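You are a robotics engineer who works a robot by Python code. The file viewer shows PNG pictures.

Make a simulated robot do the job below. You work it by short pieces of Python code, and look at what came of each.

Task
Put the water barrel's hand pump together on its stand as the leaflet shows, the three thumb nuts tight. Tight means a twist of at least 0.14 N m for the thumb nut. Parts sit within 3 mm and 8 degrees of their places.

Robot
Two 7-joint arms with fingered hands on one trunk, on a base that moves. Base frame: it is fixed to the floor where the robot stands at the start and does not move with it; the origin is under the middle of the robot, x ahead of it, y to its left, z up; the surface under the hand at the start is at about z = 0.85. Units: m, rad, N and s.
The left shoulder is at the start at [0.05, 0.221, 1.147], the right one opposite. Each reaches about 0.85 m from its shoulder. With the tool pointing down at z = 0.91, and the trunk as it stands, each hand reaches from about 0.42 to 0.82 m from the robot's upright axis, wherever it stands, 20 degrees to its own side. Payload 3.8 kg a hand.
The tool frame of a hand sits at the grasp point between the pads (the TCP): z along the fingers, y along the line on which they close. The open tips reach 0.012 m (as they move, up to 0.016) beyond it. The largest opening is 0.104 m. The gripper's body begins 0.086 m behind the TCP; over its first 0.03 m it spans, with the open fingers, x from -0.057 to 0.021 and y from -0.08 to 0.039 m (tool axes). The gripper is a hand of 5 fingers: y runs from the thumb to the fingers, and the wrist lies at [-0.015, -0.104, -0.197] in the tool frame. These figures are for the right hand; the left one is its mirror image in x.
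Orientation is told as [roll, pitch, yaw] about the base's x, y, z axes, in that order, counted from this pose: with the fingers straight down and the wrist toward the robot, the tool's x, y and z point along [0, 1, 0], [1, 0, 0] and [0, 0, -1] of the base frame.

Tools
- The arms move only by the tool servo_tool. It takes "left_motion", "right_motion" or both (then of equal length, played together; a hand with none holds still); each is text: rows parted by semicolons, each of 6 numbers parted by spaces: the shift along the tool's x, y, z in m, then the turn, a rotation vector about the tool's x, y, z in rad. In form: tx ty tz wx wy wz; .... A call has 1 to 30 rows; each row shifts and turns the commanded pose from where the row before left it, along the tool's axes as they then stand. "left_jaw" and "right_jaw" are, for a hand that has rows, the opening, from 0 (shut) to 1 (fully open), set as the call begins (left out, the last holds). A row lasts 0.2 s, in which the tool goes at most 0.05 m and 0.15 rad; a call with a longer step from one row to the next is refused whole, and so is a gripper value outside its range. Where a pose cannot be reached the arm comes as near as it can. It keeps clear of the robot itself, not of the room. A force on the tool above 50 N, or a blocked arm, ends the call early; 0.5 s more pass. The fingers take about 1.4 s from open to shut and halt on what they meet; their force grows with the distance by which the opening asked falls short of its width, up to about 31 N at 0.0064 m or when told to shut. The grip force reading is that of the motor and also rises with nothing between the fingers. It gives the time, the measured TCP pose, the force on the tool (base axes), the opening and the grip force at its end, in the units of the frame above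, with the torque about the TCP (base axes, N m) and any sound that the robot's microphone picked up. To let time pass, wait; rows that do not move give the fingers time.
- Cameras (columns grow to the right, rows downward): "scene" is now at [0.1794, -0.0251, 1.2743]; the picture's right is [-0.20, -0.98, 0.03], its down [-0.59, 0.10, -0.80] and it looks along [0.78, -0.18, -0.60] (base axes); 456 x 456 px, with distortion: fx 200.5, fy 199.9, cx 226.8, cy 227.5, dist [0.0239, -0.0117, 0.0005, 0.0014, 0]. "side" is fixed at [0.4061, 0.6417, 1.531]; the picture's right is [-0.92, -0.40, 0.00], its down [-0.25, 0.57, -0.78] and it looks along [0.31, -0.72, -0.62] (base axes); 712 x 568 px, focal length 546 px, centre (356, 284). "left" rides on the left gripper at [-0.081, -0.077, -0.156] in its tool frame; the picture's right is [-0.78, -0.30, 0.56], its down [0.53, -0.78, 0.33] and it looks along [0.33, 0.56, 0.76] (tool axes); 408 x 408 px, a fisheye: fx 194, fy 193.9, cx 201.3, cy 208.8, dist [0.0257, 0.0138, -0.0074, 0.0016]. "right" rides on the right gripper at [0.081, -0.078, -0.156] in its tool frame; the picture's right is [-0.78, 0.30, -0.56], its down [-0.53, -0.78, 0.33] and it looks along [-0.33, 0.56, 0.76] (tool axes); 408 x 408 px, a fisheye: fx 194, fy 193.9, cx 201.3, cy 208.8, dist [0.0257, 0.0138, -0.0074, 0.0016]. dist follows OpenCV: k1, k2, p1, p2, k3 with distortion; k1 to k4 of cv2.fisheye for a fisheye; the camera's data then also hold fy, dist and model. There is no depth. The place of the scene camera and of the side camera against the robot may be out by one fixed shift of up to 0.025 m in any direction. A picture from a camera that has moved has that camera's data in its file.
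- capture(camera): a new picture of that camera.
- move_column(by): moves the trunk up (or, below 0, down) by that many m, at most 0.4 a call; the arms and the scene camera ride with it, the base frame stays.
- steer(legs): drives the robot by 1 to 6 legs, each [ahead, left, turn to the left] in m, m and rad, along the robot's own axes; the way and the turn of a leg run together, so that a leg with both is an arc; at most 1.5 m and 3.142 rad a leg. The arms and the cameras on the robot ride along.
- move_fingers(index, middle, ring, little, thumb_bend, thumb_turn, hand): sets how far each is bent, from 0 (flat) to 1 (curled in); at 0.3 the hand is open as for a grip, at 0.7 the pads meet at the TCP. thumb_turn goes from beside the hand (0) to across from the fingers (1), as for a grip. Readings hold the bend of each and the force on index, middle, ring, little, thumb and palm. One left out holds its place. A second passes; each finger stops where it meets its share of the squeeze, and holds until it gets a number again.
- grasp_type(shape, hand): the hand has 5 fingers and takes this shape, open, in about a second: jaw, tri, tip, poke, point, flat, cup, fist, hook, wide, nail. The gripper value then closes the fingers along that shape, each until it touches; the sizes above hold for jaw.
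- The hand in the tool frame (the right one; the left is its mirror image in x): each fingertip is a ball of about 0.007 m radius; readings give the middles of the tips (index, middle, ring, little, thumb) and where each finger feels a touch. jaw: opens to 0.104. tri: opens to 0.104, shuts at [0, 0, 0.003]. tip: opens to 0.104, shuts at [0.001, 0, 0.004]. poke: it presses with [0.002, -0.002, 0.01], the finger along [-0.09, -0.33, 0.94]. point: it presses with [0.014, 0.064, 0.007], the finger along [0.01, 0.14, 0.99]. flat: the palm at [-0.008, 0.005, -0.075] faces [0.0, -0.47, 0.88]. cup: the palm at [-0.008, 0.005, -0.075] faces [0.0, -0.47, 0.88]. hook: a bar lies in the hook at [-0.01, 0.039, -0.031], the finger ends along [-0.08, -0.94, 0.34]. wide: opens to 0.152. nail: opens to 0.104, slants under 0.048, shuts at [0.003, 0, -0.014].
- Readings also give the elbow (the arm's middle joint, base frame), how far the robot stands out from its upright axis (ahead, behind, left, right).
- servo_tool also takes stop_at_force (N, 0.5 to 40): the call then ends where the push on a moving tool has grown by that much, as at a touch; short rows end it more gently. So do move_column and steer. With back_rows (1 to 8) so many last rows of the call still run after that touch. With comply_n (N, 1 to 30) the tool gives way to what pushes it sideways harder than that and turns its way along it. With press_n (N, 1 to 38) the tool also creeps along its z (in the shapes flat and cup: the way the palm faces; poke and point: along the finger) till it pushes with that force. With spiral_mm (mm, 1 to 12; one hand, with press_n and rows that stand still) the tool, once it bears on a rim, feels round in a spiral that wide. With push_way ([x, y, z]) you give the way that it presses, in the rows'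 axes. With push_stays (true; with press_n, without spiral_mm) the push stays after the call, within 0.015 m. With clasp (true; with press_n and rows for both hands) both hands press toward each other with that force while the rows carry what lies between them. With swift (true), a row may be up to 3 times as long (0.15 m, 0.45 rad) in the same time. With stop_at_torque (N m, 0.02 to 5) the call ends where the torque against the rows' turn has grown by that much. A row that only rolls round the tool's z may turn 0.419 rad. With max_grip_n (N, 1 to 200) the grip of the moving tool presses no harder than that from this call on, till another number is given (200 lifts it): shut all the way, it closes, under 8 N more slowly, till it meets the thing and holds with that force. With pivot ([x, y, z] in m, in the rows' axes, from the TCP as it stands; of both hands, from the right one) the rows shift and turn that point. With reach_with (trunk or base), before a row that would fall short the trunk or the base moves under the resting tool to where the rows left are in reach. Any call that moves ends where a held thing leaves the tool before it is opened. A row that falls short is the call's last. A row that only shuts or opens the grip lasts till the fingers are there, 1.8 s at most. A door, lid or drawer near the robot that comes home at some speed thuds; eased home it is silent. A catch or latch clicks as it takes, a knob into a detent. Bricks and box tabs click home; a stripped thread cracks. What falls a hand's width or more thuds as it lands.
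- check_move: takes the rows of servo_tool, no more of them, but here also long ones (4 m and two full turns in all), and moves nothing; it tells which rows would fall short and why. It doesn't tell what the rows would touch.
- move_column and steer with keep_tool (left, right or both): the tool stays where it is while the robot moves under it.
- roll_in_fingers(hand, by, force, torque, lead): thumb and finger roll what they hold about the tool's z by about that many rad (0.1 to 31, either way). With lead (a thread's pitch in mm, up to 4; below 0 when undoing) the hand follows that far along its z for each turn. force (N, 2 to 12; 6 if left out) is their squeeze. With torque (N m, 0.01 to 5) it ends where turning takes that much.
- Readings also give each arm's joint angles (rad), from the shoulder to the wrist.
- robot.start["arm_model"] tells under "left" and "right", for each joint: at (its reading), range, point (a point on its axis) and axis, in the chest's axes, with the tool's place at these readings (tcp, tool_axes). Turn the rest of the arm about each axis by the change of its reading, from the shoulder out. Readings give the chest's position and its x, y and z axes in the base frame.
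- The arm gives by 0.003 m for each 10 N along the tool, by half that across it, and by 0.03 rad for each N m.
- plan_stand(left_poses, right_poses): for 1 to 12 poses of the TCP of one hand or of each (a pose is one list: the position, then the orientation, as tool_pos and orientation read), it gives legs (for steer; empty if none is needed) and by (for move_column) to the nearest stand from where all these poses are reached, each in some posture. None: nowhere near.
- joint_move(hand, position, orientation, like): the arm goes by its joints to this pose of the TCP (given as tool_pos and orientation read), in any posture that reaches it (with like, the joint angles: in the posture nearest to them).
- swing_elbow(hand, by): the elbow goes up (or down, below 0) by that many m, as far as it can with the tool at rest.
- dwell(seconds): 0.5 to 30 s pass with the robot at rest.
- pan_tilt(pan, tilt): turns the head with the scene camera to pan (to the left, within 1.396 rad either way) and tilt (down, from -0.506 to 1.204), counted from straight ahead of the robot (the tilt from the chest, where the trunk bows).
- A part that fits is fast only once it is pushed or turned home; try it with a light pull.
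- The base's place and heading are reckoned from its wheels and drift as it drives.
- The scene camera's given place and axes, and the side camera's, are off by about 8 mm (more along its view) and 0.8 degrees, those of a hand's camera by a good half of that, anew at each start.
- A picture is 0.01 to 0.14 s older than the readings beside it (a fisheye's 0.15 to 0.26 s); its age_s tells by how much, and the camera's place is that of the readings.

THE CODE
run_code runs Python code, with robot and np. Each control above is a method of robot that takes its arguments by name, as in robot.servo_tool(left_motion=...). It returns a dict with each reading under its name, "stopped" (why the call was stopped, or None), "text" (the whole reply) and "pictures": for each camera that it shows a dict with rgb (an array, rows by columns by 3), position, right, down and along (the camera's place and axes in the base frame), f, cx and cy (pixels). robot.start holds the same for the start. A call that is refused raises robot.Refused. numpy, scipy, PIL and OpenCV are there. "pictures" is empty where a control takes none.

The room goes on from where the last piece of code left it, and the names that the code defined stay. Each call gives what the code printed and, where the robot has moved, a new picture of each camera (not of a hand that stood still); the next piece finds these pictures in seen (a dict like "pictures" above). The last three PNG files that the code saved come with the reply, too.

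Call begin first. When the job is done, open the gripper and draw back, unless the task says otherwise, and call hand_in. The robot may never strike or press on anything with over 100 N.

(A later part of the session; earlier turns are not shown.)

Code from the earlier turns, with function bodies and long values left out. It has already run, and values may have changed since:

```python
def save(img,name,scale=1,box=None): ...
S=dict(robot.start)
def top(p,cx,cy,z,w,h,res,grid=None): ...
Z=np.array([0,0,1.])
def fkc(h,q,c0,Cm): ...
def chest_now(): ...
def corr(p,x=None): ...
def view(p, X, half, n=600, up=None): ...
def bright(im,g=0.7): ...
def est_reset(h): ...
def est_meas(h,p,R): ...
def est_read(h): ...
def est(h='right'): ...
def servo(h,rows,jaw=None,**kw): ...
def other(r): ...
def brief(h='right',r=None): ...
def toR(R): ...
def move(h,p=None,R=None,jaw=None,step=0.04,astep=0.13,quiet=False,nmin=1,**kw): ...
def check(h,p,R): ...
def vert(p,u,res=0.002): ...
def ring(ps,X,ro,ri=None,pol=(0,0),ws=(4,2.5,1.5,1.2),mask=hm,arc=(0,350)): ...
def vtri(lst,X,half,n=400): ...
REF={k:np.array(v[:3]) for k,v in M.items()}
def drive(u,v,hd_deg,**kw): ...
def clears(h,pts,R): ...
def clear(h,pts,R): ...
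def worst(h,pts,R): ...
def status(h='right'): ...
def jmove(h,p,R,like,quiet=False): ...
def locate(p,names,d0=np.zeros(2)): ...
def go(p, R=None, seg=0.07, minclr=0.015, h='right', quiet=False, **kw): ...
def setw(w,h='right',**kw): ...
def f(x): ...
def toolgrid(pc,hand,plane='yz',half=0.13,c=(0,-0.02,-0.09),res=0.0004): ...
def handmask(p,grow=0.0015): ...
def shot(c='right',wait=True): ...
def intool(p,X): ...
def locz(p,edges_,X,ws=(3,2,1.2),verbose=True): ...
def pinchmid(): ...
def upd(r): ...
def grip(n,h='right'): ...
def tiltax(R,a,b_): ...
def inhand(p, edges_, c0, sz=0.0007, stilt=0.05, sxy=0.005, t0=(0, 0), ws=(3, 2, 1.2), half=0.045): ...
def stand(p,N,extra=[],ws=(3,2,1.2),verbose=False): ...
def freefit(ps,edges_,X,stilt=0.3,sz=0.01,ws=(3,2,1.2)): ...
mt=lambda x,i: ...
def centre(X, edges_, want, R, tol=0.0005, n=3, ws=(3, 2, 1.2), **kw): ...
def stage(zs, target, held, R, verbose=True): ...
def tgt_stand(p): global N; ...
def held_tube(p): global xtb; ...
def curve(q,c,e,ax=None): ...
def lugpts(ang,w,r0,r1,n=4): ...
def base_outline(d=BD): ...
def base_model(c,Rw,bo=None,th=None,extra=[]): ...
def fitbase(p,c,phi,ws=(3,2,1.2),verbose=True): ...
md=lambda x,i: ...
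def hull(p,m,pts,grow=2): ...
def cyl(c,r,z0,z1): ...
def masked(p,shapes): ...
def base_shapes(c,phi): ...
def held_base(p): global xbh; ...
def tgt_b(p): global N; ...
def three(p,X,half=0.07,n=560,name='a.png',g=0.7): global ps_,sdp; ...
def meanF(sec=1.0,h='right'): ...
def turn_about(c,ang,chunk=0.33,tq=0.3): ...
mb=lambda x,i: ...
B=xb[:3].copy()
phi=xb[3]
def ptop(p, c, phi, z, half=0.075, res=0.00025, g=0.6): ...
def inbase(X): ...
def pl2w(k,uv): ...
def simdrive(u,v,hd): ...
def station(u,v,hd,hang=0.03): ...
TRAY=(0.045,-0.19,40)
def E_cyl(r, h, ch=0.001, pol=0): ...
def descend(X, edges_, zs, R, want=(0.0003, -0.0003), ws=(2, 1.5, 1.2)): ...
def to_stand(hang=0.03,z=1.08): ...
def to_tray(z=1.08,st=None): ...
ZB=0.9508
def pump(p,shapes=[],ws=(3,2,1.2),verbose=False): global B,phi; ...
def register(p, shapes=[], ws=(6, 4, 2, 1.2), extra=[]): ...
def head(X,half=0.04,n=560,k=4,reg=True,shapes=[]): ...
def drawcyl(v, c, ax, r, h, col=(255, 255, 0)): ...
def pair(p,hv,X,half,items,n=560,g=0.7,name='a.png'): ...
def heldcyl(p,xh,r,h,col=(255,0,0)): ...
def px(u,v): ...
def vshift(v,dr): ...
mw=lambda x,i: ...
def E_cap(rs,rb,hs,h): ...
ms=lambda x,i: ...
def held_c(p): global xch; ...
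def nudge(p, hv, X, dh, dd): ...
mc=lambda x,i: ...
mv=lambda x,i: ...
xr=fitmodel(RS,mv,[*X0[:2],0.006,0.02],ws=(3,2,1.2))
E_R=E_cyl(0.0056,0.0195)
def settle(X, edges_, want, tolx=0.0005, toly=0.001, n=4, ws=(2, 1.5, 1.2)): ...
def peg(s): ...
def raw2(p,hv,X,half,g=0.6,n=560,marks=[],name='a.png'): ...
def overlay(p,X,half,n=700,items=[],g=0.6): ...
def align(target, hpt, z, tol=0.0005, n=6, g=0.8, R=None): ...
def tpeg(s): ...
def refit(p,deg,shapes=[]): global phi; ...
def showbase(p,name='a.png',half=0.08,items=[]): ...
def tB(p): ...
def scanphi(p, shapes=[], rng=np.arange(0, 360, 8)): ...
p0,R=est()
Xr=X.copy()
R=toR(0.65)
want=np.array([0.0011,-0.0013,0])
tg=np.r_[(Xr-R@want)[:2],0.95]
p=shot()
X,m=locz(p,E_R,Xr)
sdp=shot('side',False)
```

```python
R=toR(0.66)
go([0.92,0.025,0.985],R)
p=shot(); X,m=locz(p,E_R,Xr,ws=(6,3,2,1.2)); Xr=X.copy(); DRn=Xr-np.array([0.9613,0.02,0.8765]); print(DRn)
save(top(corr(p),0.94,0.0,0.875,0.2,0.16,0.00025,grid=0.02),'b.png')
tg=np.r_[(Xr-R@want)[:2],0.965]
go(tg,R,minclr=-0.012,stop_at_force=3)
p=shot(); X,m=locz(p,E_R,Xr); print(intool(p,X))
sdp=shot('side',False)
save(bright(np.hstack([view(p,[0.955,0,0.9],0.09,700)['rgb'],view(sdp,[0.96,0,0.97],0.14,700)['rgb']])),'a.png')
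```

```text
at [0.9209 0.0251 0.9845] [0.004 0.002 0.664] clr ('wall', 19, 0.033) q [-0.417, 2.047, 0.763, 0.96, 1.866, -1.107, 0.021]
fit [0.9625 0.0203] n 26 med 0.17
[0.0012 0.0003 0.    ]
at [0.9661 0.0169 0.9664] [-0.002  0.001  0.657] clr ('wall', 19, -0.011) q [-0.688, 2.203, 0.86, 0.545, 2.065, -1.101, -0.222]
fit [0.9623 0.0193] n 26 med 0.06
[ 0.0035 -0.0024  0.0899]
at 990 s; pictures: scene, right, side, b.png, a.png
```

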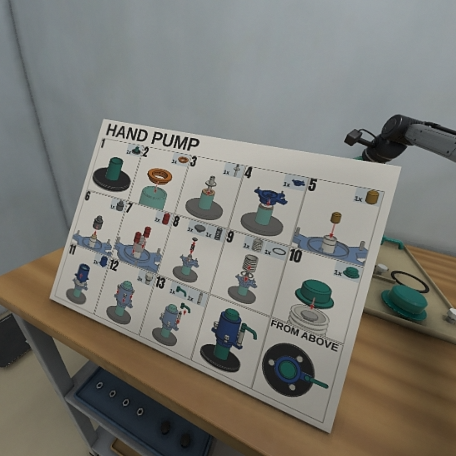

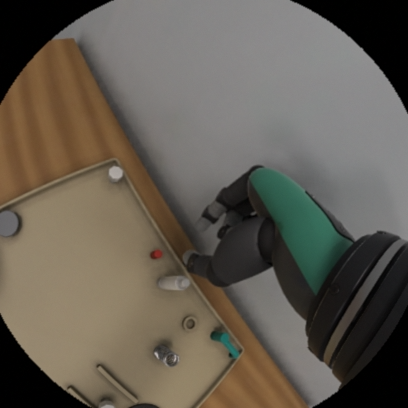

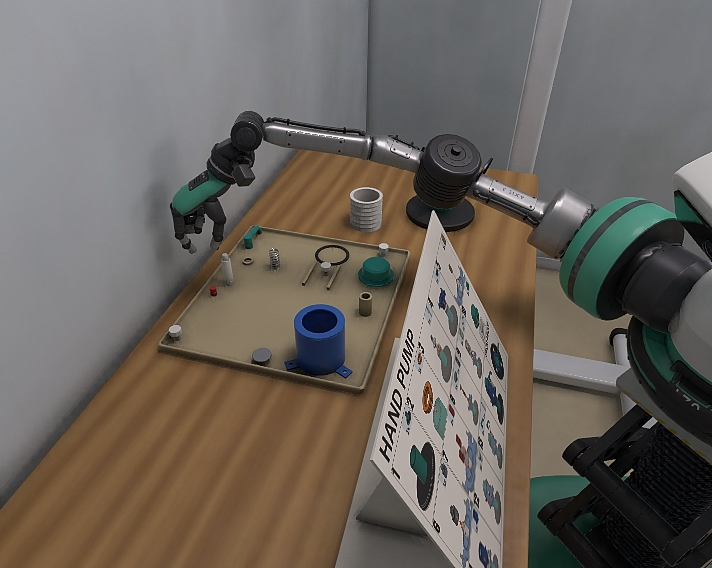

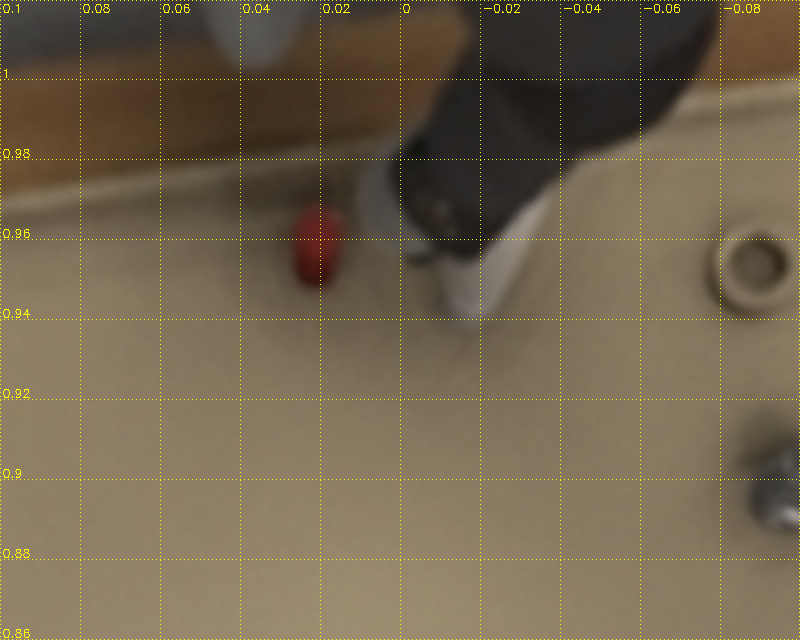

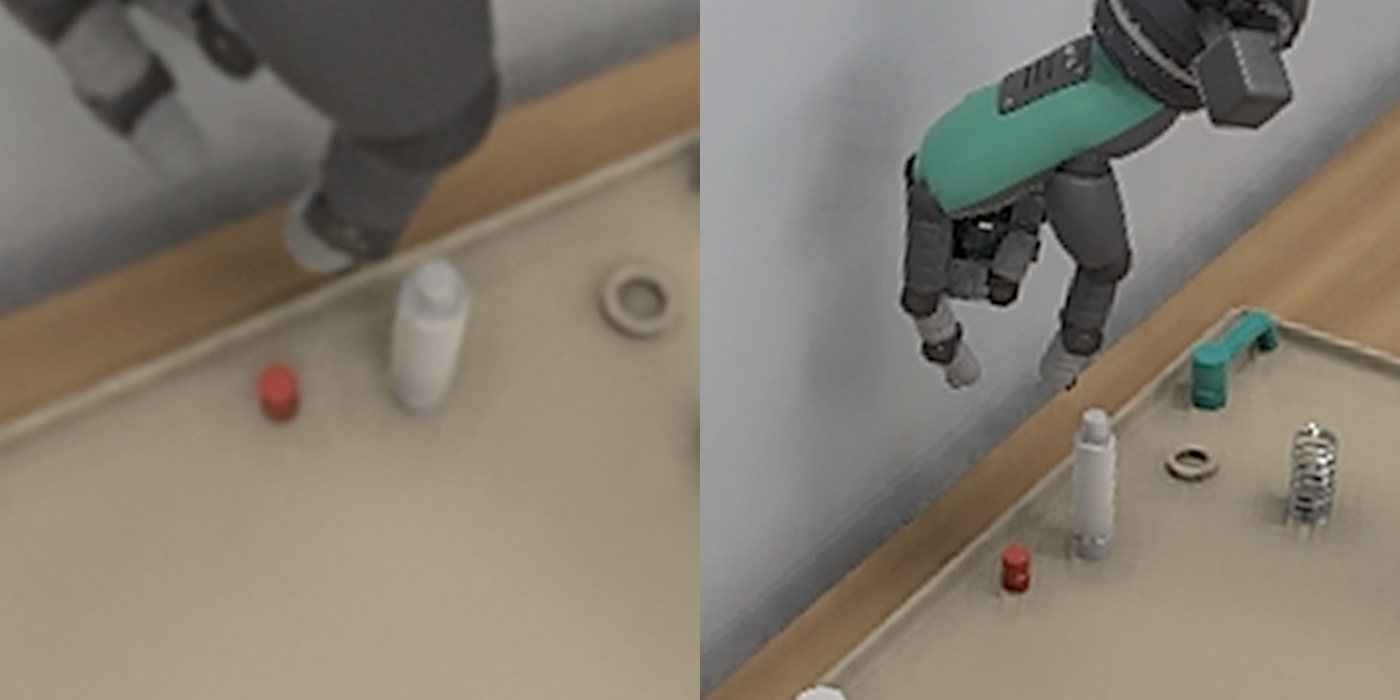

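```python
setw(0.021)
X,p,m,e=descend(Xr,E_R,[0.945,0.925,0.905],R,want=(0.0011,-0.0013))
sdp=shot('side',False); print(S['right_fingertips'], worst('right',*fkc('right',S['right_joint angles'],*chest_now())))
v1=view(p,[0.955,0,0.9],0.07,700); v2=view(sdp,[0.96,0,0.92],0.09,700)
for v in(v1,v2):
    v['rgb']=bright(v['rgb']); drawcyl(v,np.array([0.955,-0.020,0.92]),Z,0.008,0.063); drawcyl(v,np.array([0.955,-0.020,0.93]),Z,0.0043,0.01); drawcyl(v,X,Z,0.0056,0.0195)
save(np.hstack([v1['rgb'],v2['rgb']]),'a.png')
```

```text
z 0.9664 off mm [ 2.3 -1.1]
  z 0.9457 off mm [-0.7 -1.3]
  z 0.9247 off mm [-1.1  0.4]
  z 0.9051 off mm [1.7 1.3]
[[0.0013, 0.0182, 0.0042], [-0.0089, -0.0043, -0.0469], [-0.0251, -0.0071, -0.0555], [-0.0363, -0.0084, -0.0619], [-0.0001, -0.0179, 0.0029]] ('wall', 19, -0.009)
at 996 s; pictures: scene, right, side, a.png
```

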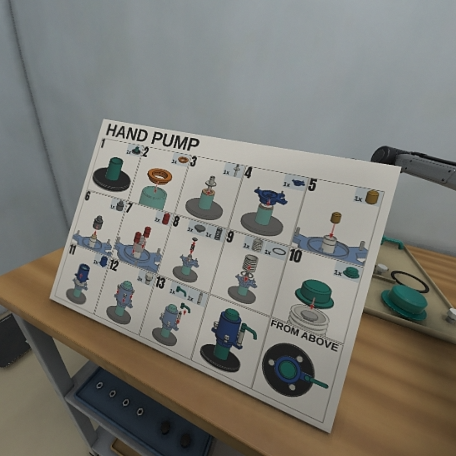

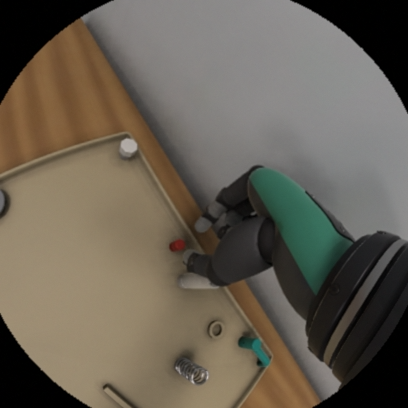

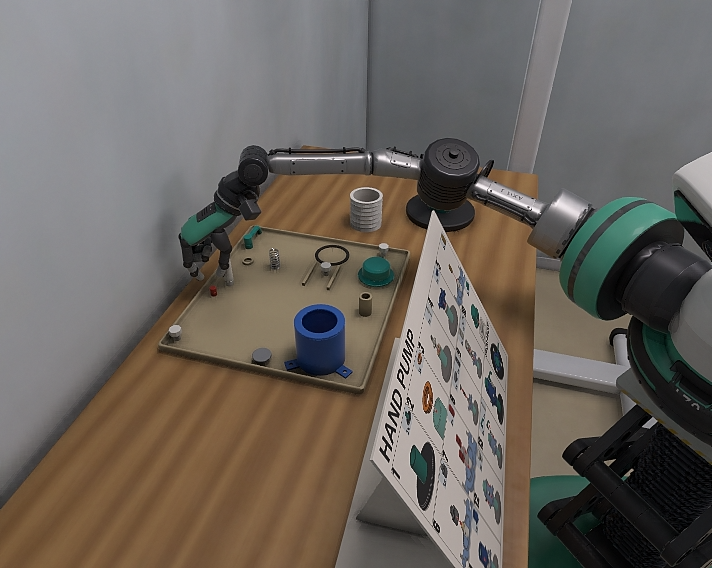

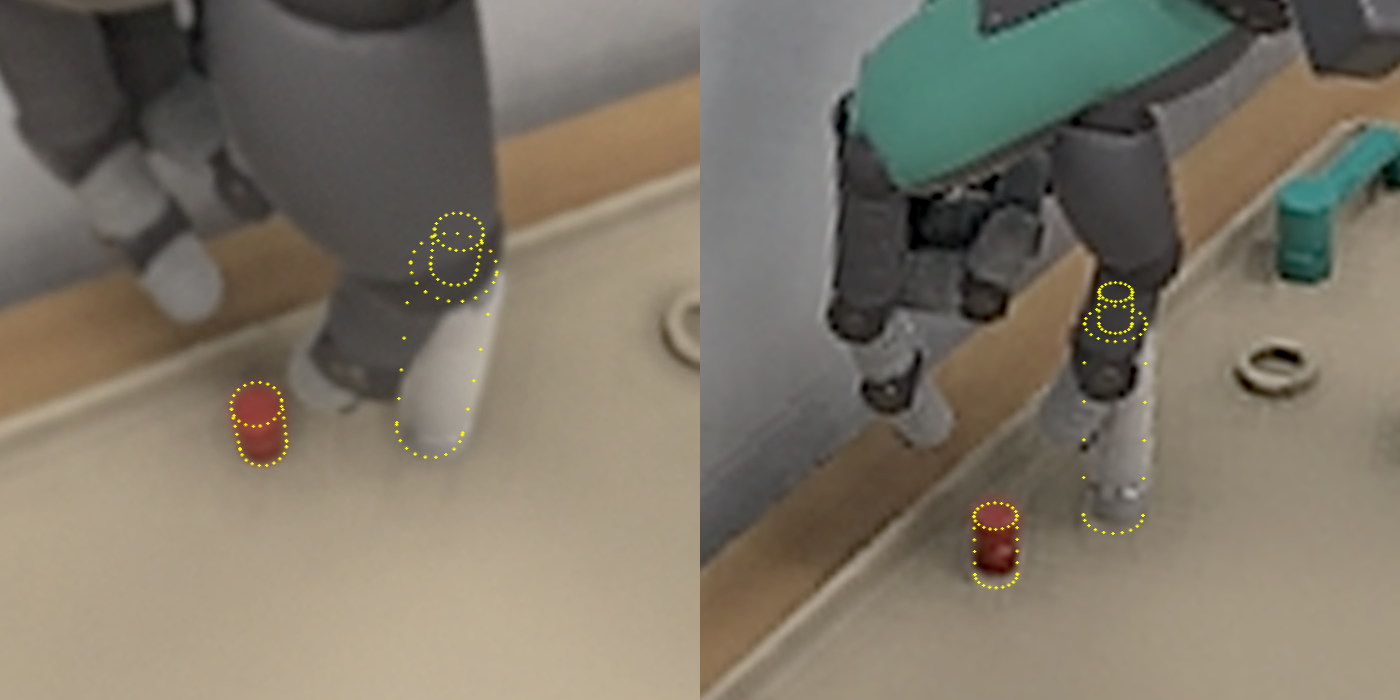

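```python
X,p,m,e=descend(X,E_R,[0.893,0.883,0.8755],R,want=(0.0011,-0.0013))
X,p,m,e=settle(X,E_R,(0.0011,-0.0013),n=4)
sdp=shot('side',False)
v1=view(p,[0.96,0.01,0.88],0.05,700); v2=view(sdp,[0.96,0,0.9],0.08,700)
for v in(v1,v2):
    v['rgb']=bright(v['rgb']); drawcyl(v,X,Z,0.0056,0.0195)
save(np.hstack([v1['rgb'],v2['rgb']]),'a.png'); brief()
```

```text
z 0.9051 off mm [1.8 1.5]
  z 0.8926 off mm [-1.1 -0. ]
  z 0.8830 off mm [ 0.3 -0.6]
  z 0.8758 off mm [-0.4  0.3]
  settle off mm [-0.4  0.1] z 0.8758
right t=1002 pos [0.9635 0.0189 0.8758] ori [ 0.002 -0.003  0.658] F [-0.1, 0.4, 0.6] T [0.02, 0.02, 0.03] w 0.0225 grip 0.0 ff [0.6, 0.1, 0.0, 0.0, 0.0, 0.1]
at 1002 s; pictures: scene, right, side, a.png
```

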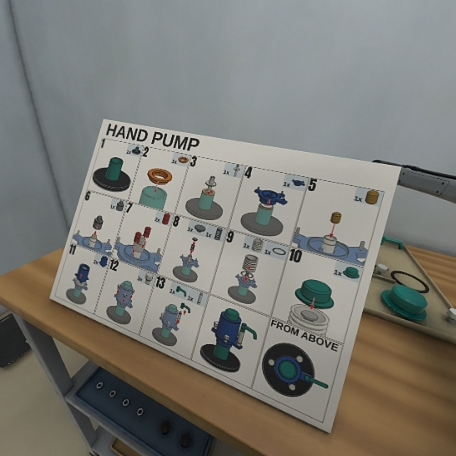

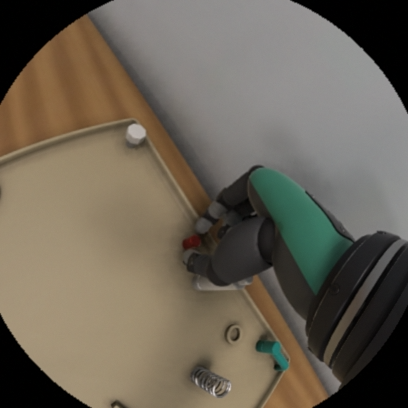

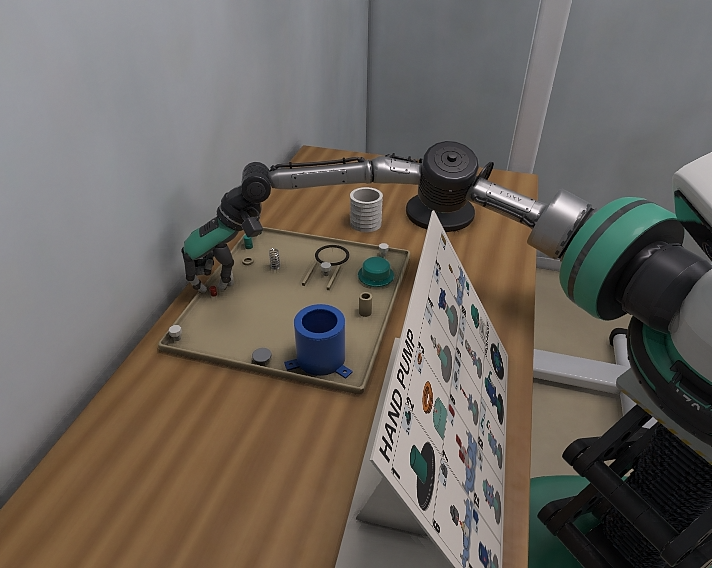

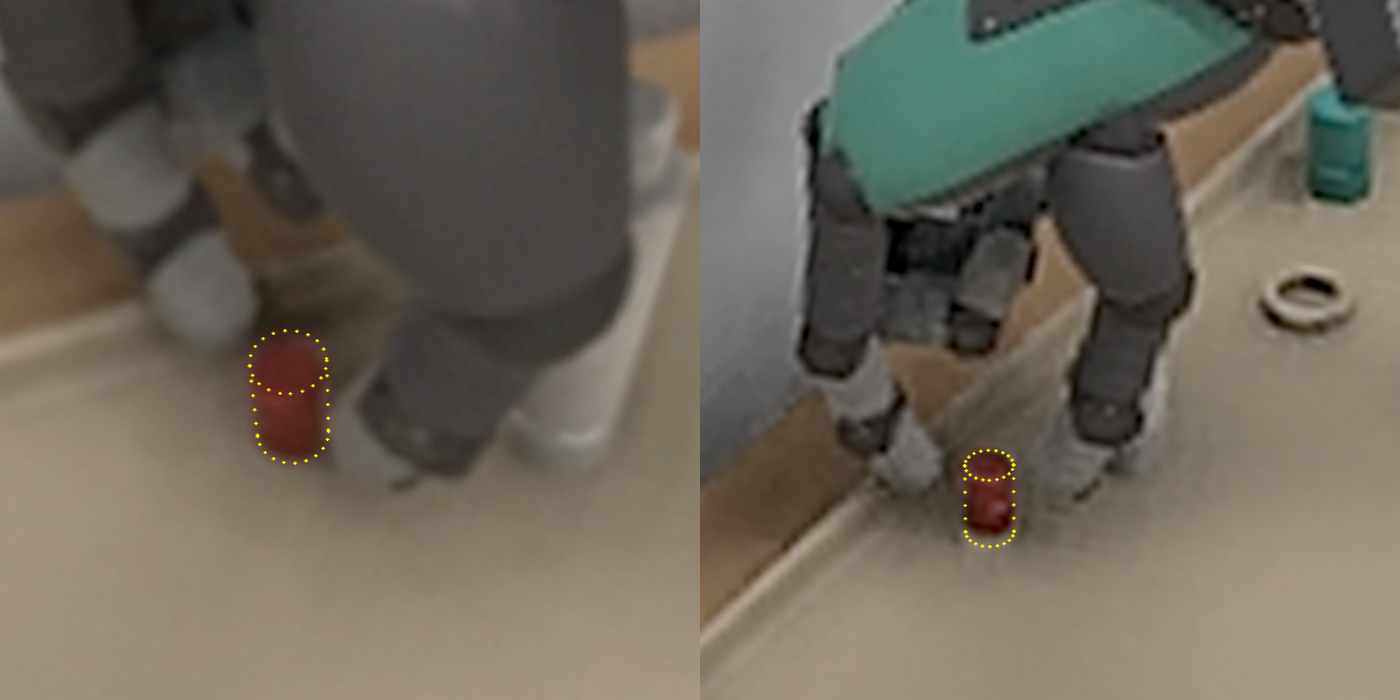

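```python
grip(4)
p0,R=est(); r=move('right',p0+[0,0,0.02],R,step=0.005,stop_at_force=3)
grip(7)
p=shot(); xrh,im=inhand(p,E_R,[0.0011,-0.0013,-0.0007]); save(im,'b.png')
r=move('right',p0+[-0.003,0.002,0.085],R,step=0.008,stop_at_force=3)
go([0.90,0.02,1.0],R,minclr=-0.012)
p=shot(); xrh,im=inhand(p,E_R,[0.0011,-0.0013,-0.0007]); save(im,'a.png')
```

```text
grip w 0.0070 [3.4, 0.0, 0.1, 0.0, 3.4, 0.0] F [-0.4, 0.0, 0.0] touch [[0.0022, 0.0055, 0.003], None, None, None, [0.0021, -0.0072, 0.0032]] tips [[0.0008, 0.0092, 0.0037], [-0.0091, -0.003, -0.0527], [-0.0002, -0.0122, 0.0026]]
right t=1005 pos [0.9631 0.0191 0.8956] ori [ 0.002 -0.004  0.657] F [-0.3, 0.3, 0.5] T [0.03, -0.02, 0.0] w 0.0052 grip 3.5 ff [3.7, 0.0, 0.0, 0.0, 3.5, 0.0]
grip w 0.0071 [6.9, 0.0, 0.0, 0.0, 6.8, 0.1] F [-0.7, -0.7, -0.1] touch [[0.0016, 0.0047, 0.0043], None, None, None, [0.0016, -0.0063, 0.0032]] tips [[0.0008, 0.0102, 0.0043], [-0.009, -0.0028, -0.0583], [0.0003, -0.0112, 0.003]]
fit [ 0.0019 -0.0018 -0.0007 -0.0475  0.0017] n 11 med 0.08
right t=1010 pos [0.9603 0.0209 0.9611] ori [ 0.004 -0.003  0.659] F [0.4, -0.1, -0.2] T [-0.03, 0.0, 0.0] w 0.0062 grip 7.5 ff [6.5, 0.1, 0.0, 0.0, 6.2, 0.1]
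at [0.9002 0.0198 0.9998] [ 0.001 -0.004  0.657] clr ('wall', 19, 0.023) q [-0.297, 1.991, 0.738, 1.093, 1.773, -1.152, 0.11]
fit [ 0.0025 -0.0011 -0.0006 -0.0035 -0.0257] n 12 med 0.14
at 1012 s; pictures: scene, right, side, b.png, a.png
```

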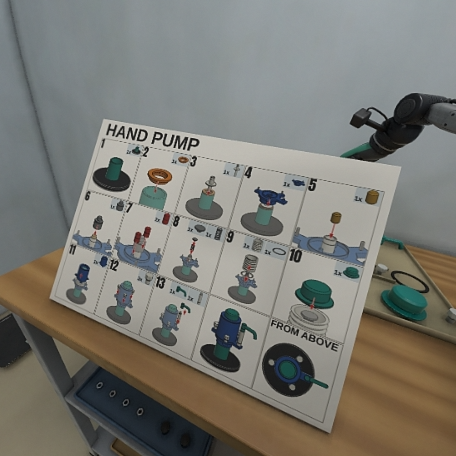

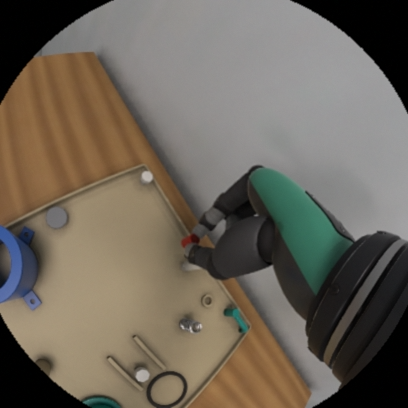

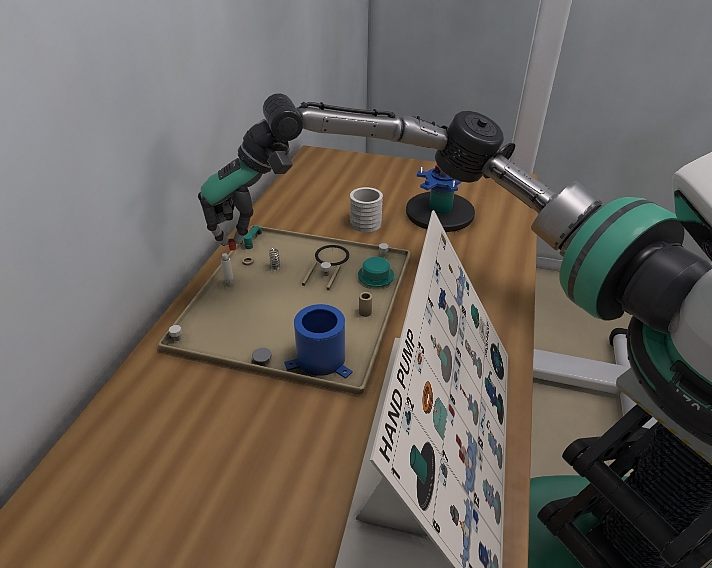

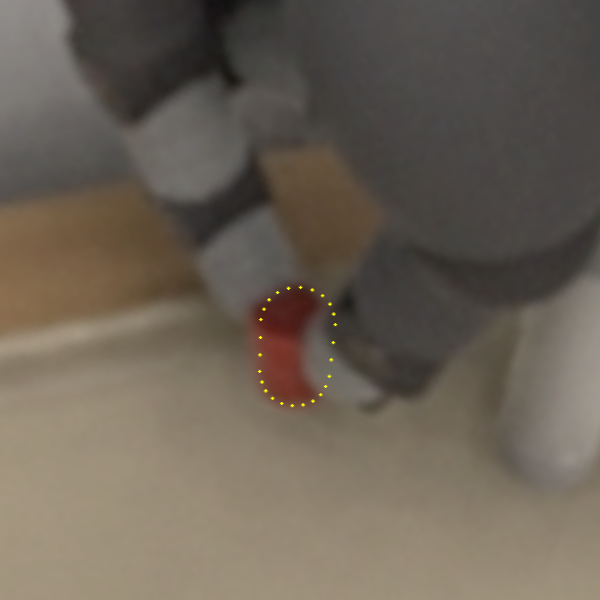

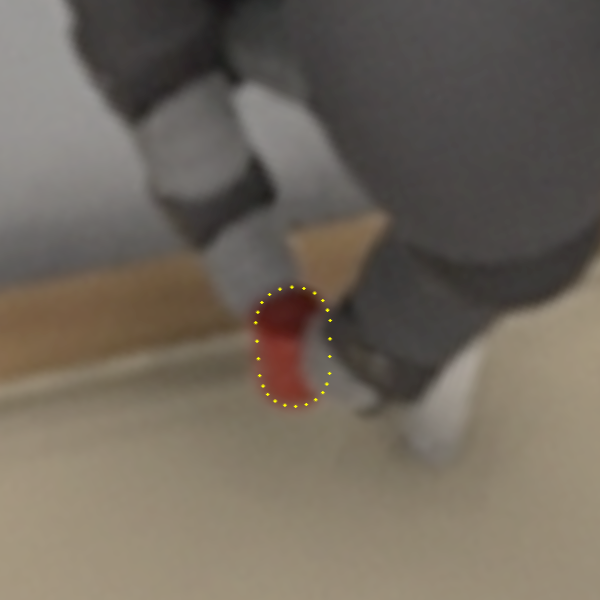

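```python
go([0.80,0.0,1.07],0.9)
station(*TRAY)
to_stand()
R=toR(1.35); hp=np.array([0.0022,-0.0012,0.019])
go(np.r_[(peg(1)-R@hp)[:2],1.03],R)
p=shot(); d=scanphi(p); refit(p,d); showbase(p,'b.png')
p,e=stage([1.005,0.992,0.983],tpeg(1),lambda p:hp,R)
hv=head(peg(1),0.02,k=6)
raw2(p,hv,peg(1),0.02,g=0.5); print(intool(p,peg(1)))
```

```text
at [0.8016 0.0008 1.069 ] [-0.002  0.005  0.897] clr ('pump', 6, 0.1) q [0.017, 1.84, 0.789, 1.388, 1.731, -1.442, 0.045]
sim ('pump', 6, 0.073) tcp ends [ 0.8115 -0.121   1.071 ] nearest pump 0.361
base [ 0.049  -0.1847] 39.872229468067644 None [0.577, 0.379, 0.681, 0.575]
right q [0.016, 1.843, 0.789, 1.384, 1.735, -1.443, 0.044] elbow uv [ 0.476 -0.473] z 1.104 clr ('pump', 6, 0.074) chest z 1.0267
sim ('pump', 6, 0.074) tcp ends [ 0.7168 -0.3579  1.0797] nearest pump 0.107
base [ 0.0319 -0.1845] 15.865297852086153 None [0.564, 0.36, 0.68, 0.56]
right q [0.068, 1.834, 0.805, 1.578, 1.768, -1.463, 0.155] elbow uv [ 0.303 -0.622] z 1.104 clr ('pole', 6, 0.146) chest z 1.0267
at [ 0.6419 -0.443   1.0336] [-0.001 -0.002  1.356] clr ('table', 6, 0.119) q [0.164, 1.546, 0.836, 1.482, 2.047, -1.85, -0.784]
fit [ 0.6599 -0.4487  1.207 ] n 47 med 0.39
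B [ 0.6599 -0.4487  0.9508] phi 69.15863836587508
  z 1.0335 err mm [2.2 1.7] tool [-1.8  2.2]
  z 1.0051 err mm [-1.8 -1.4] tool [ 1.5 -1.7]
  z 0.9911 err mm [-1.3 -0.1] tool [ 1.2 -0.4]
  z 0.9826 err mm [-0.4  0.1] tool [0.4 0. ]
[ 0.0026 -0.0012  0.0253]
at 1039 s; pictures: scene, right, left, side, b.png, a.png
```

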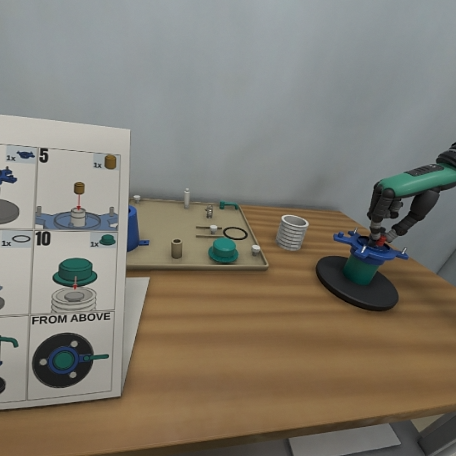

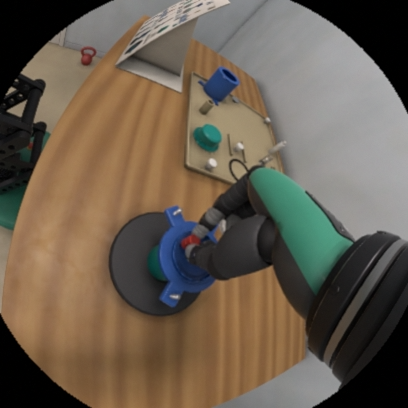

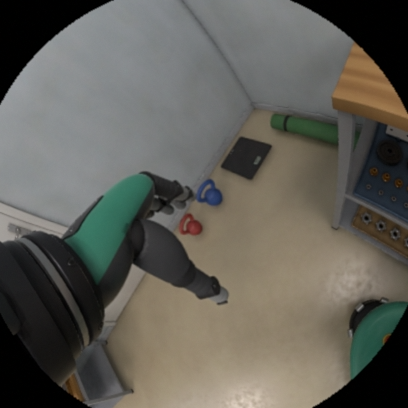

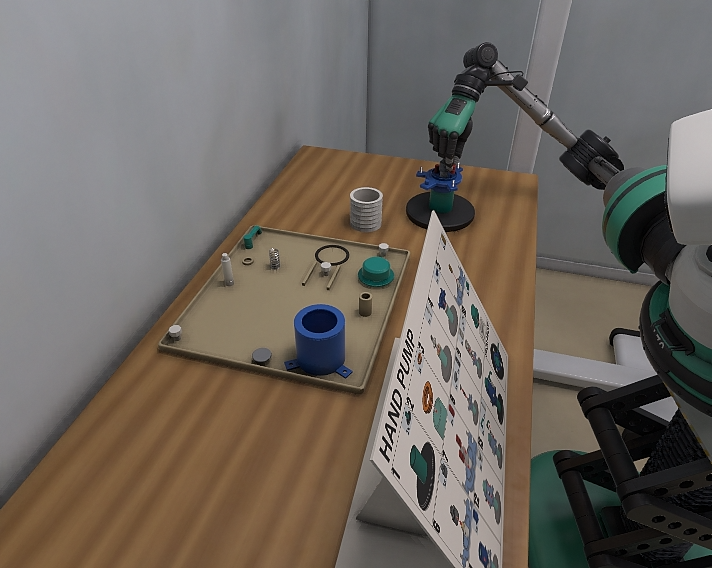

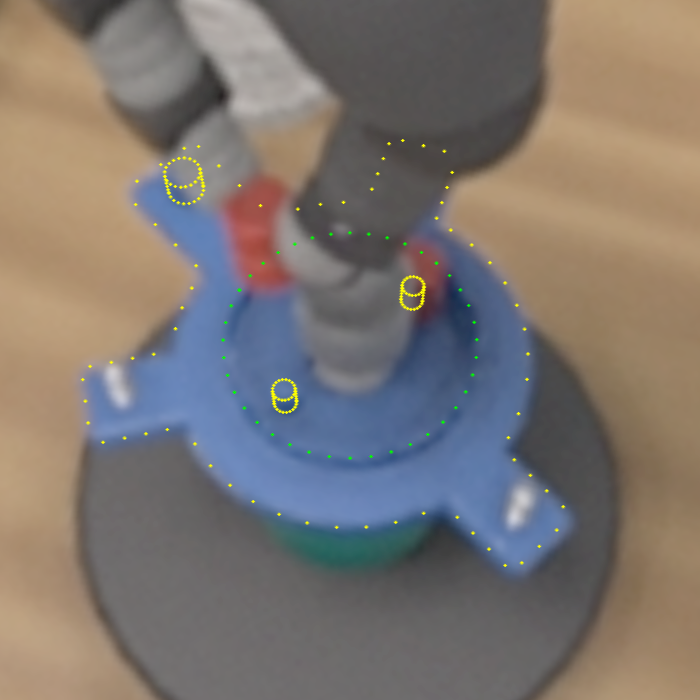

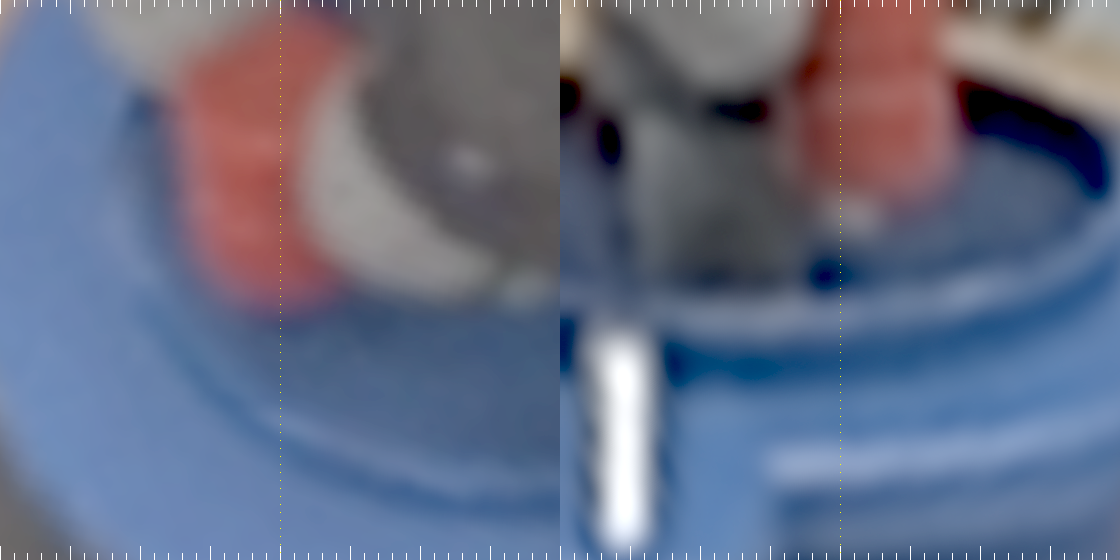

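```python
hp=np.array([0.004,-0.0023,0.019])
p,e=align(tpeg(1),hp,0.9795,tol=0.0006,n=4)
r=servo('right',[[0,0,0.001,0,0,0]]*12,stop_at_force=3); brief(); print(r.get('heard')); meanF(0.6)
p=shot(); pump(p); print(intool(p,peg(1)))
hv=head(peg(1),0.02,k=4)
raw2(p,hv,peg(1),0.02,g=0.5)
```

```text
align z 0.9826 tool err mm [-2.2  1.6]
  align z 0.9798 tool err mm [-0.4  1.4]
  align z 0.9790 tool err mm [-1.3  0.1]
  align z 0.9794 tool err mm [-0.9  0. ]
  align z 0.9797 tool err mm [-0.9  0.2]
   >> stopped in row 7 (right hand): the force on the tool changed by as much as was asked; the commanded pose now lies on the row's line, as far along as the tool got
right t=1047 pos [ 0.6487 -0.4411  0.9767] ori [0.001 0.001 1.351] F [-1.6, -0.4, 1.4] T [0.0, 0.0, -0.01] w 0.0064 grip 6.9 ff [6.5, 0.0, 0.0, 0.1, 8.1, 0.0]
None
meanF [-1.67, -0.21, 0.95] T [0.0, 0.0, -0.02] pos [0.6487, -0.4412, 0.9767]
[ 0.0036 -0.0022  0.0196]
at 1054 s; pictures: scene, right, side, a.png
```

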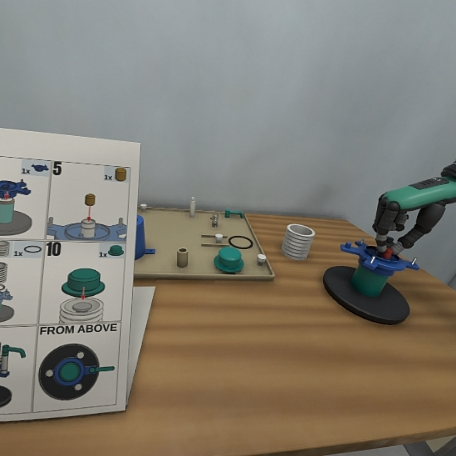

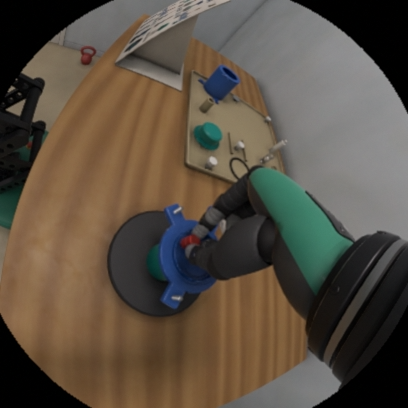

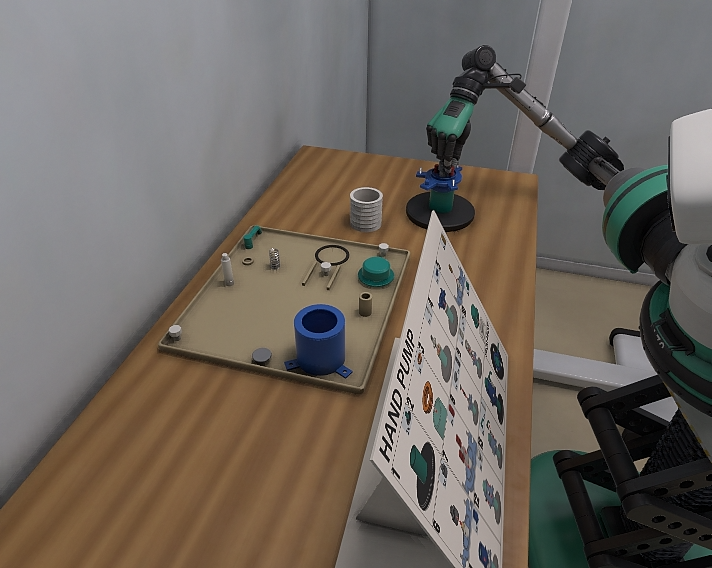

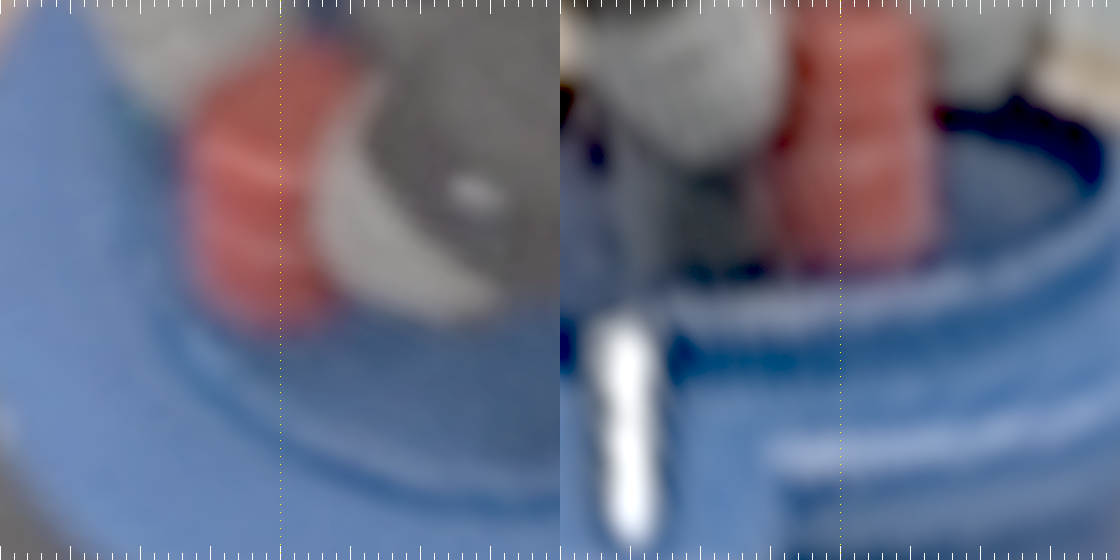

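```python
r=servo('right',[[0.0005,0,-0.002,0,0,0],[0,0,-0.002,0,0,0]])
R=toR(1.12); hp=np.array([0.0037,-0.0021,0.019])
r=move('right',np.r_[(peg(1)-R@hp)[:2],0.981],R,astep=0.04,stop_at_force=3)
p,e=align(tpeg(1),hp,0.980,tol=0.0006,n=4); meanF(0.6)
r=servo('right',[[0,0,0.001,0,0,0]]*12,stop_at_force=3); brief(); print(r.get('heard')); meanF(0.6)
p=shot(); pump(p); print(intool(p,peg(1)))
hv=head(peg(1),0.02,k=4)
raw2(p,hv,peg(1),0.02,g=0.5)
```

```text
right t=1056 pos [ 0.6483 -0.4421  0.981 ] ori [ 0.003 -0.     1.119] F [0.2, -1.0, -0.6] T [-0.01, 0.01, -0.02] w 0.0076 grip 6.9 ff [6.9, 0.1, 0.0, 0.0, 7.0, 0.1]
  align z 0.9812 tool err mm [ 1.1 -1. ]
  align z 0.9797 tool err mm [-0.1 -0.4]
meanF [-0.13, -0.17, -0.06] T [0.02, 0.01, 0.0] pos [0.6469, -0.442, 0.9797]
   >> stopped in row 7 (right hand): the force on the tool changed by as much as was asked; the commanded pose now lies on the row's line, as far along as the tool got
right t=1061 pos [ 0.6466 -0.4417  0.9747] ori [0.003 0.002 1.119] F [0.5, -0.9, 1.7] T [0.03, -0.01, 0.02] w 0.0068 grip 7.0 ff [6.9, 0.0, 0.0, 0.1, 7.1, 0.1]
None
meanF [0.43, 0.61, 1.49] T [-0.01, -0.04, -0.02] pos [0.6461, -0.4417, 0.9747]
[ 0.0034 -0.0015  0.0181]
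at 1068 s; pictures: scene, right, side, a.png
```

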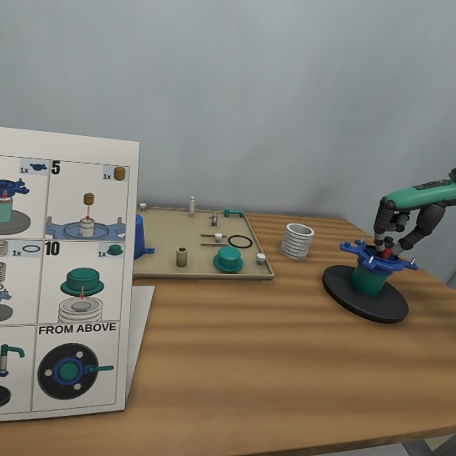

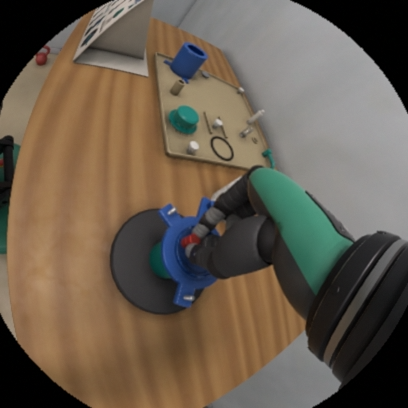

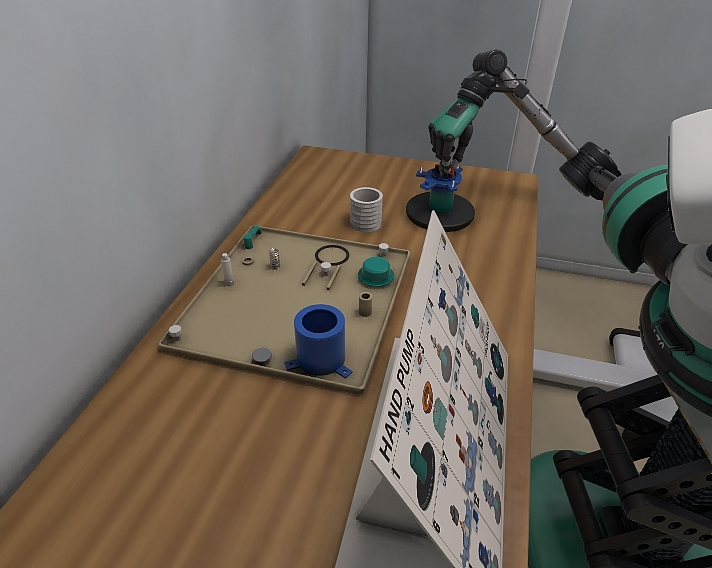

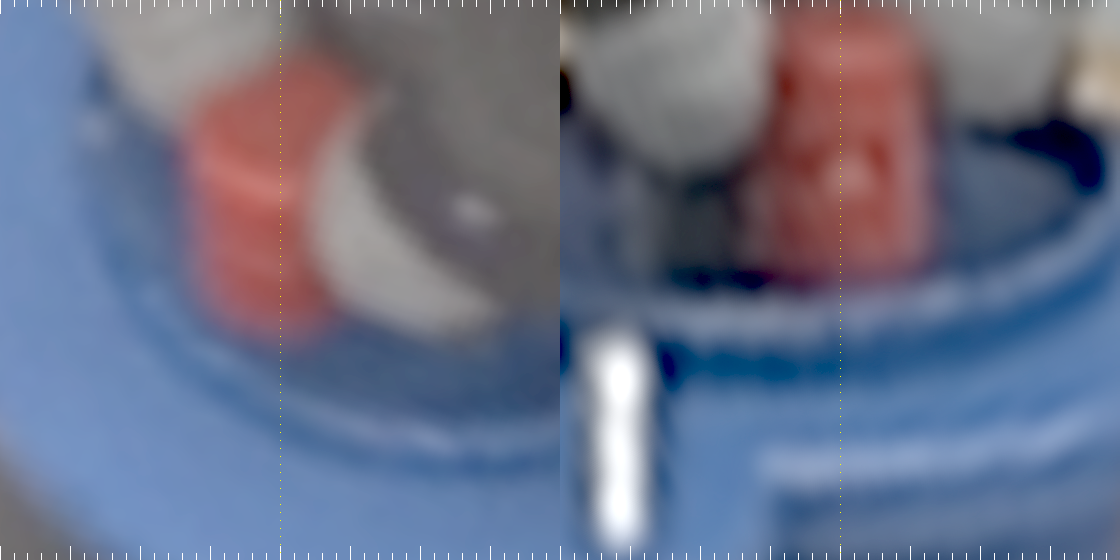

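```python
r=servo('right',[np.zeros(6)]*2,press_n=5,spiral_mm=1.5); brief(); print(r.get('heard')); meanF(0.6)
p=shot(); pump(p); print(intool(p,peg(1)),np.degrees(phi))
hv=head(peg(1),0.025,k=4)
raw2(p,hv,peg(1),0.025,g=0.5)
```

```text
>> the right tool went since the first touch: [0.0003, -0.0007, -0.0048] | stopped in row 2 (right hand): it sank and bears again, or is held from two sides; the commanded pose is now the measured one
right t=1086 pos [ 0.6473 -0.4432  0.9697] ori [-0.002  0.007  1.118] F [0.2, 0.6, 2.4] T [0.01, 0.01, 0.01] w 0.0067 grip 7.0 ff [6.1, 0.0, 0.0, 0.0, 6.7, 0.1]
None
meanF [1.26, -0.38, 2.15] T [0.0, -0.01, 0.0] pos [0.6473, -0.4432, 0.9697]
[ 0.006  -0.0017  0.0128] 68.8762040799939
at 1093 s; pictures: scene, right, side, a.png
```

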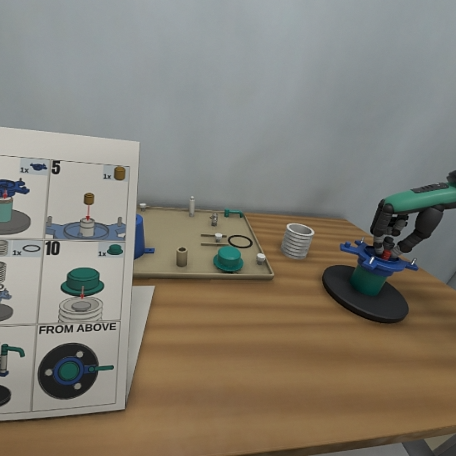

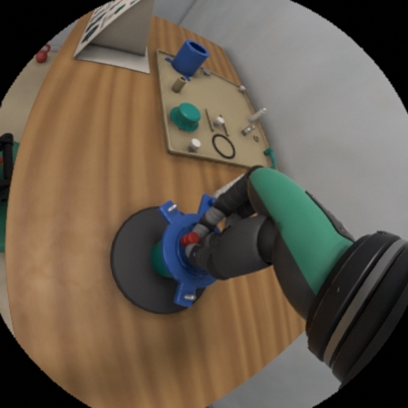

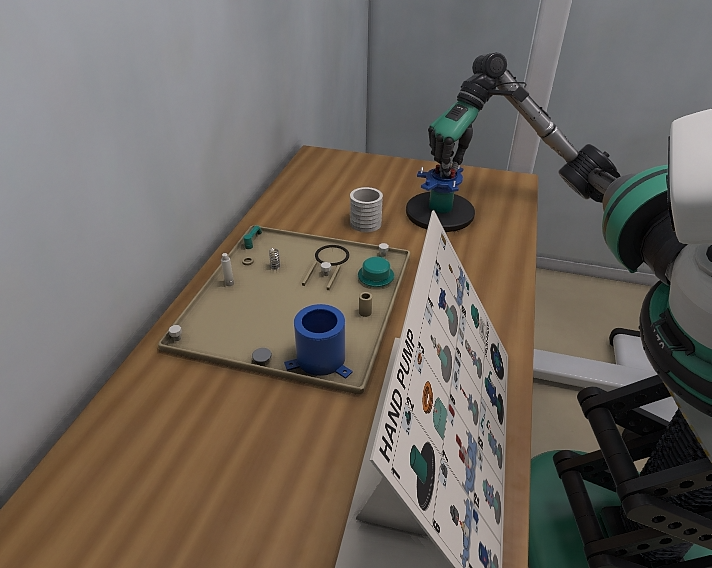

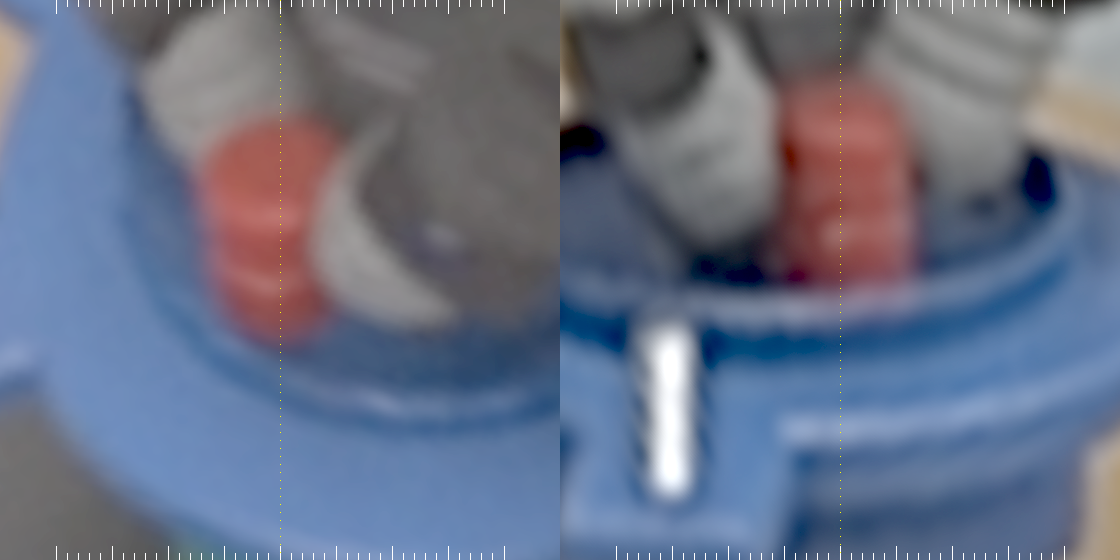

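```python
r=servo('right',[[0.0005,0,-0.0007,0,0,0]]); setw(0.017)
p0,R=est(); r=move('right',p0+[-0.002,0.0007,0.012],R,step=0.004,stop_at_force=2); r=move('right',p0+[-0.003,0.001,0.045],R,step=0.008,stop_at_force=2)
p=shot(); pump(p); print(np.degrees(phi))
hv=head(np.r_[B[:2],ZB+0.012],0.04,k=3)
it=[(np.r_[peg(s)[:2],ZB+0.0195],Z,0.0056,0.0195,(255,255,0)) for s in(1,-1)]
pair(p,hv,np.r_[B[:2],ZB+0.012],0.04,it,name='b.png',g=0.6)
upd(robot.grasp_type(shape='poke',hand='right')); upd(robot.dwell(seconds=2)); print(S['right_fingertips'][0])
R=toR(1.2); hpk=np.array([0.0035,-0.0003,0.01])
go(np.r_[(peg(1)-R@hpk)[:2],0.998],R)
p,e=align(tpeg(1),hpk,0.991,tol=0.0008,n=4)
hv=head(peg(1)+[0,0,0.015],0.03,k=3)
raw2(p,hv,peg(1)+[0,0,0.015],0.03,g=0.6)
```

```text
right t=1096 pos [ 0.6453 -0.4423  0.9823] ori [-0.002  0.007  1.118] F [0.1, 0.3, -0.2] T [0.0, 0.01, 0.03] w 0.0166 grip 0.0 ff [0.1, 0.0, 0.0, 0.0, 0.0, 0.0]
right t=1098 pos [ 0.6426 -0.4415  1.017 ] ori [-0.002  0.007  1.118] F [-0.1, 0.2, -0.1] T [0.01, -0.03, 0.02] w 0.0166 grip 0.0 ff [0.0, 0.0, 0.1, 0.0, 0.1, 0.1]
68.88646290149663
[0.0021, -0.0001, 0.0026]
at [ 0.6444 -0.4424  0.9974] [ 0.002 -0.001  1.201] clr ('table', 6, 0.084) q [0.215, 1.384, 0.833, 1.623, 1.873, -1.822, -0.639]
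  align z 0.9970 tool err mm [-0.8  0. ]
at 1112 s; pictures: scene, right, side, b.png, a.png
```

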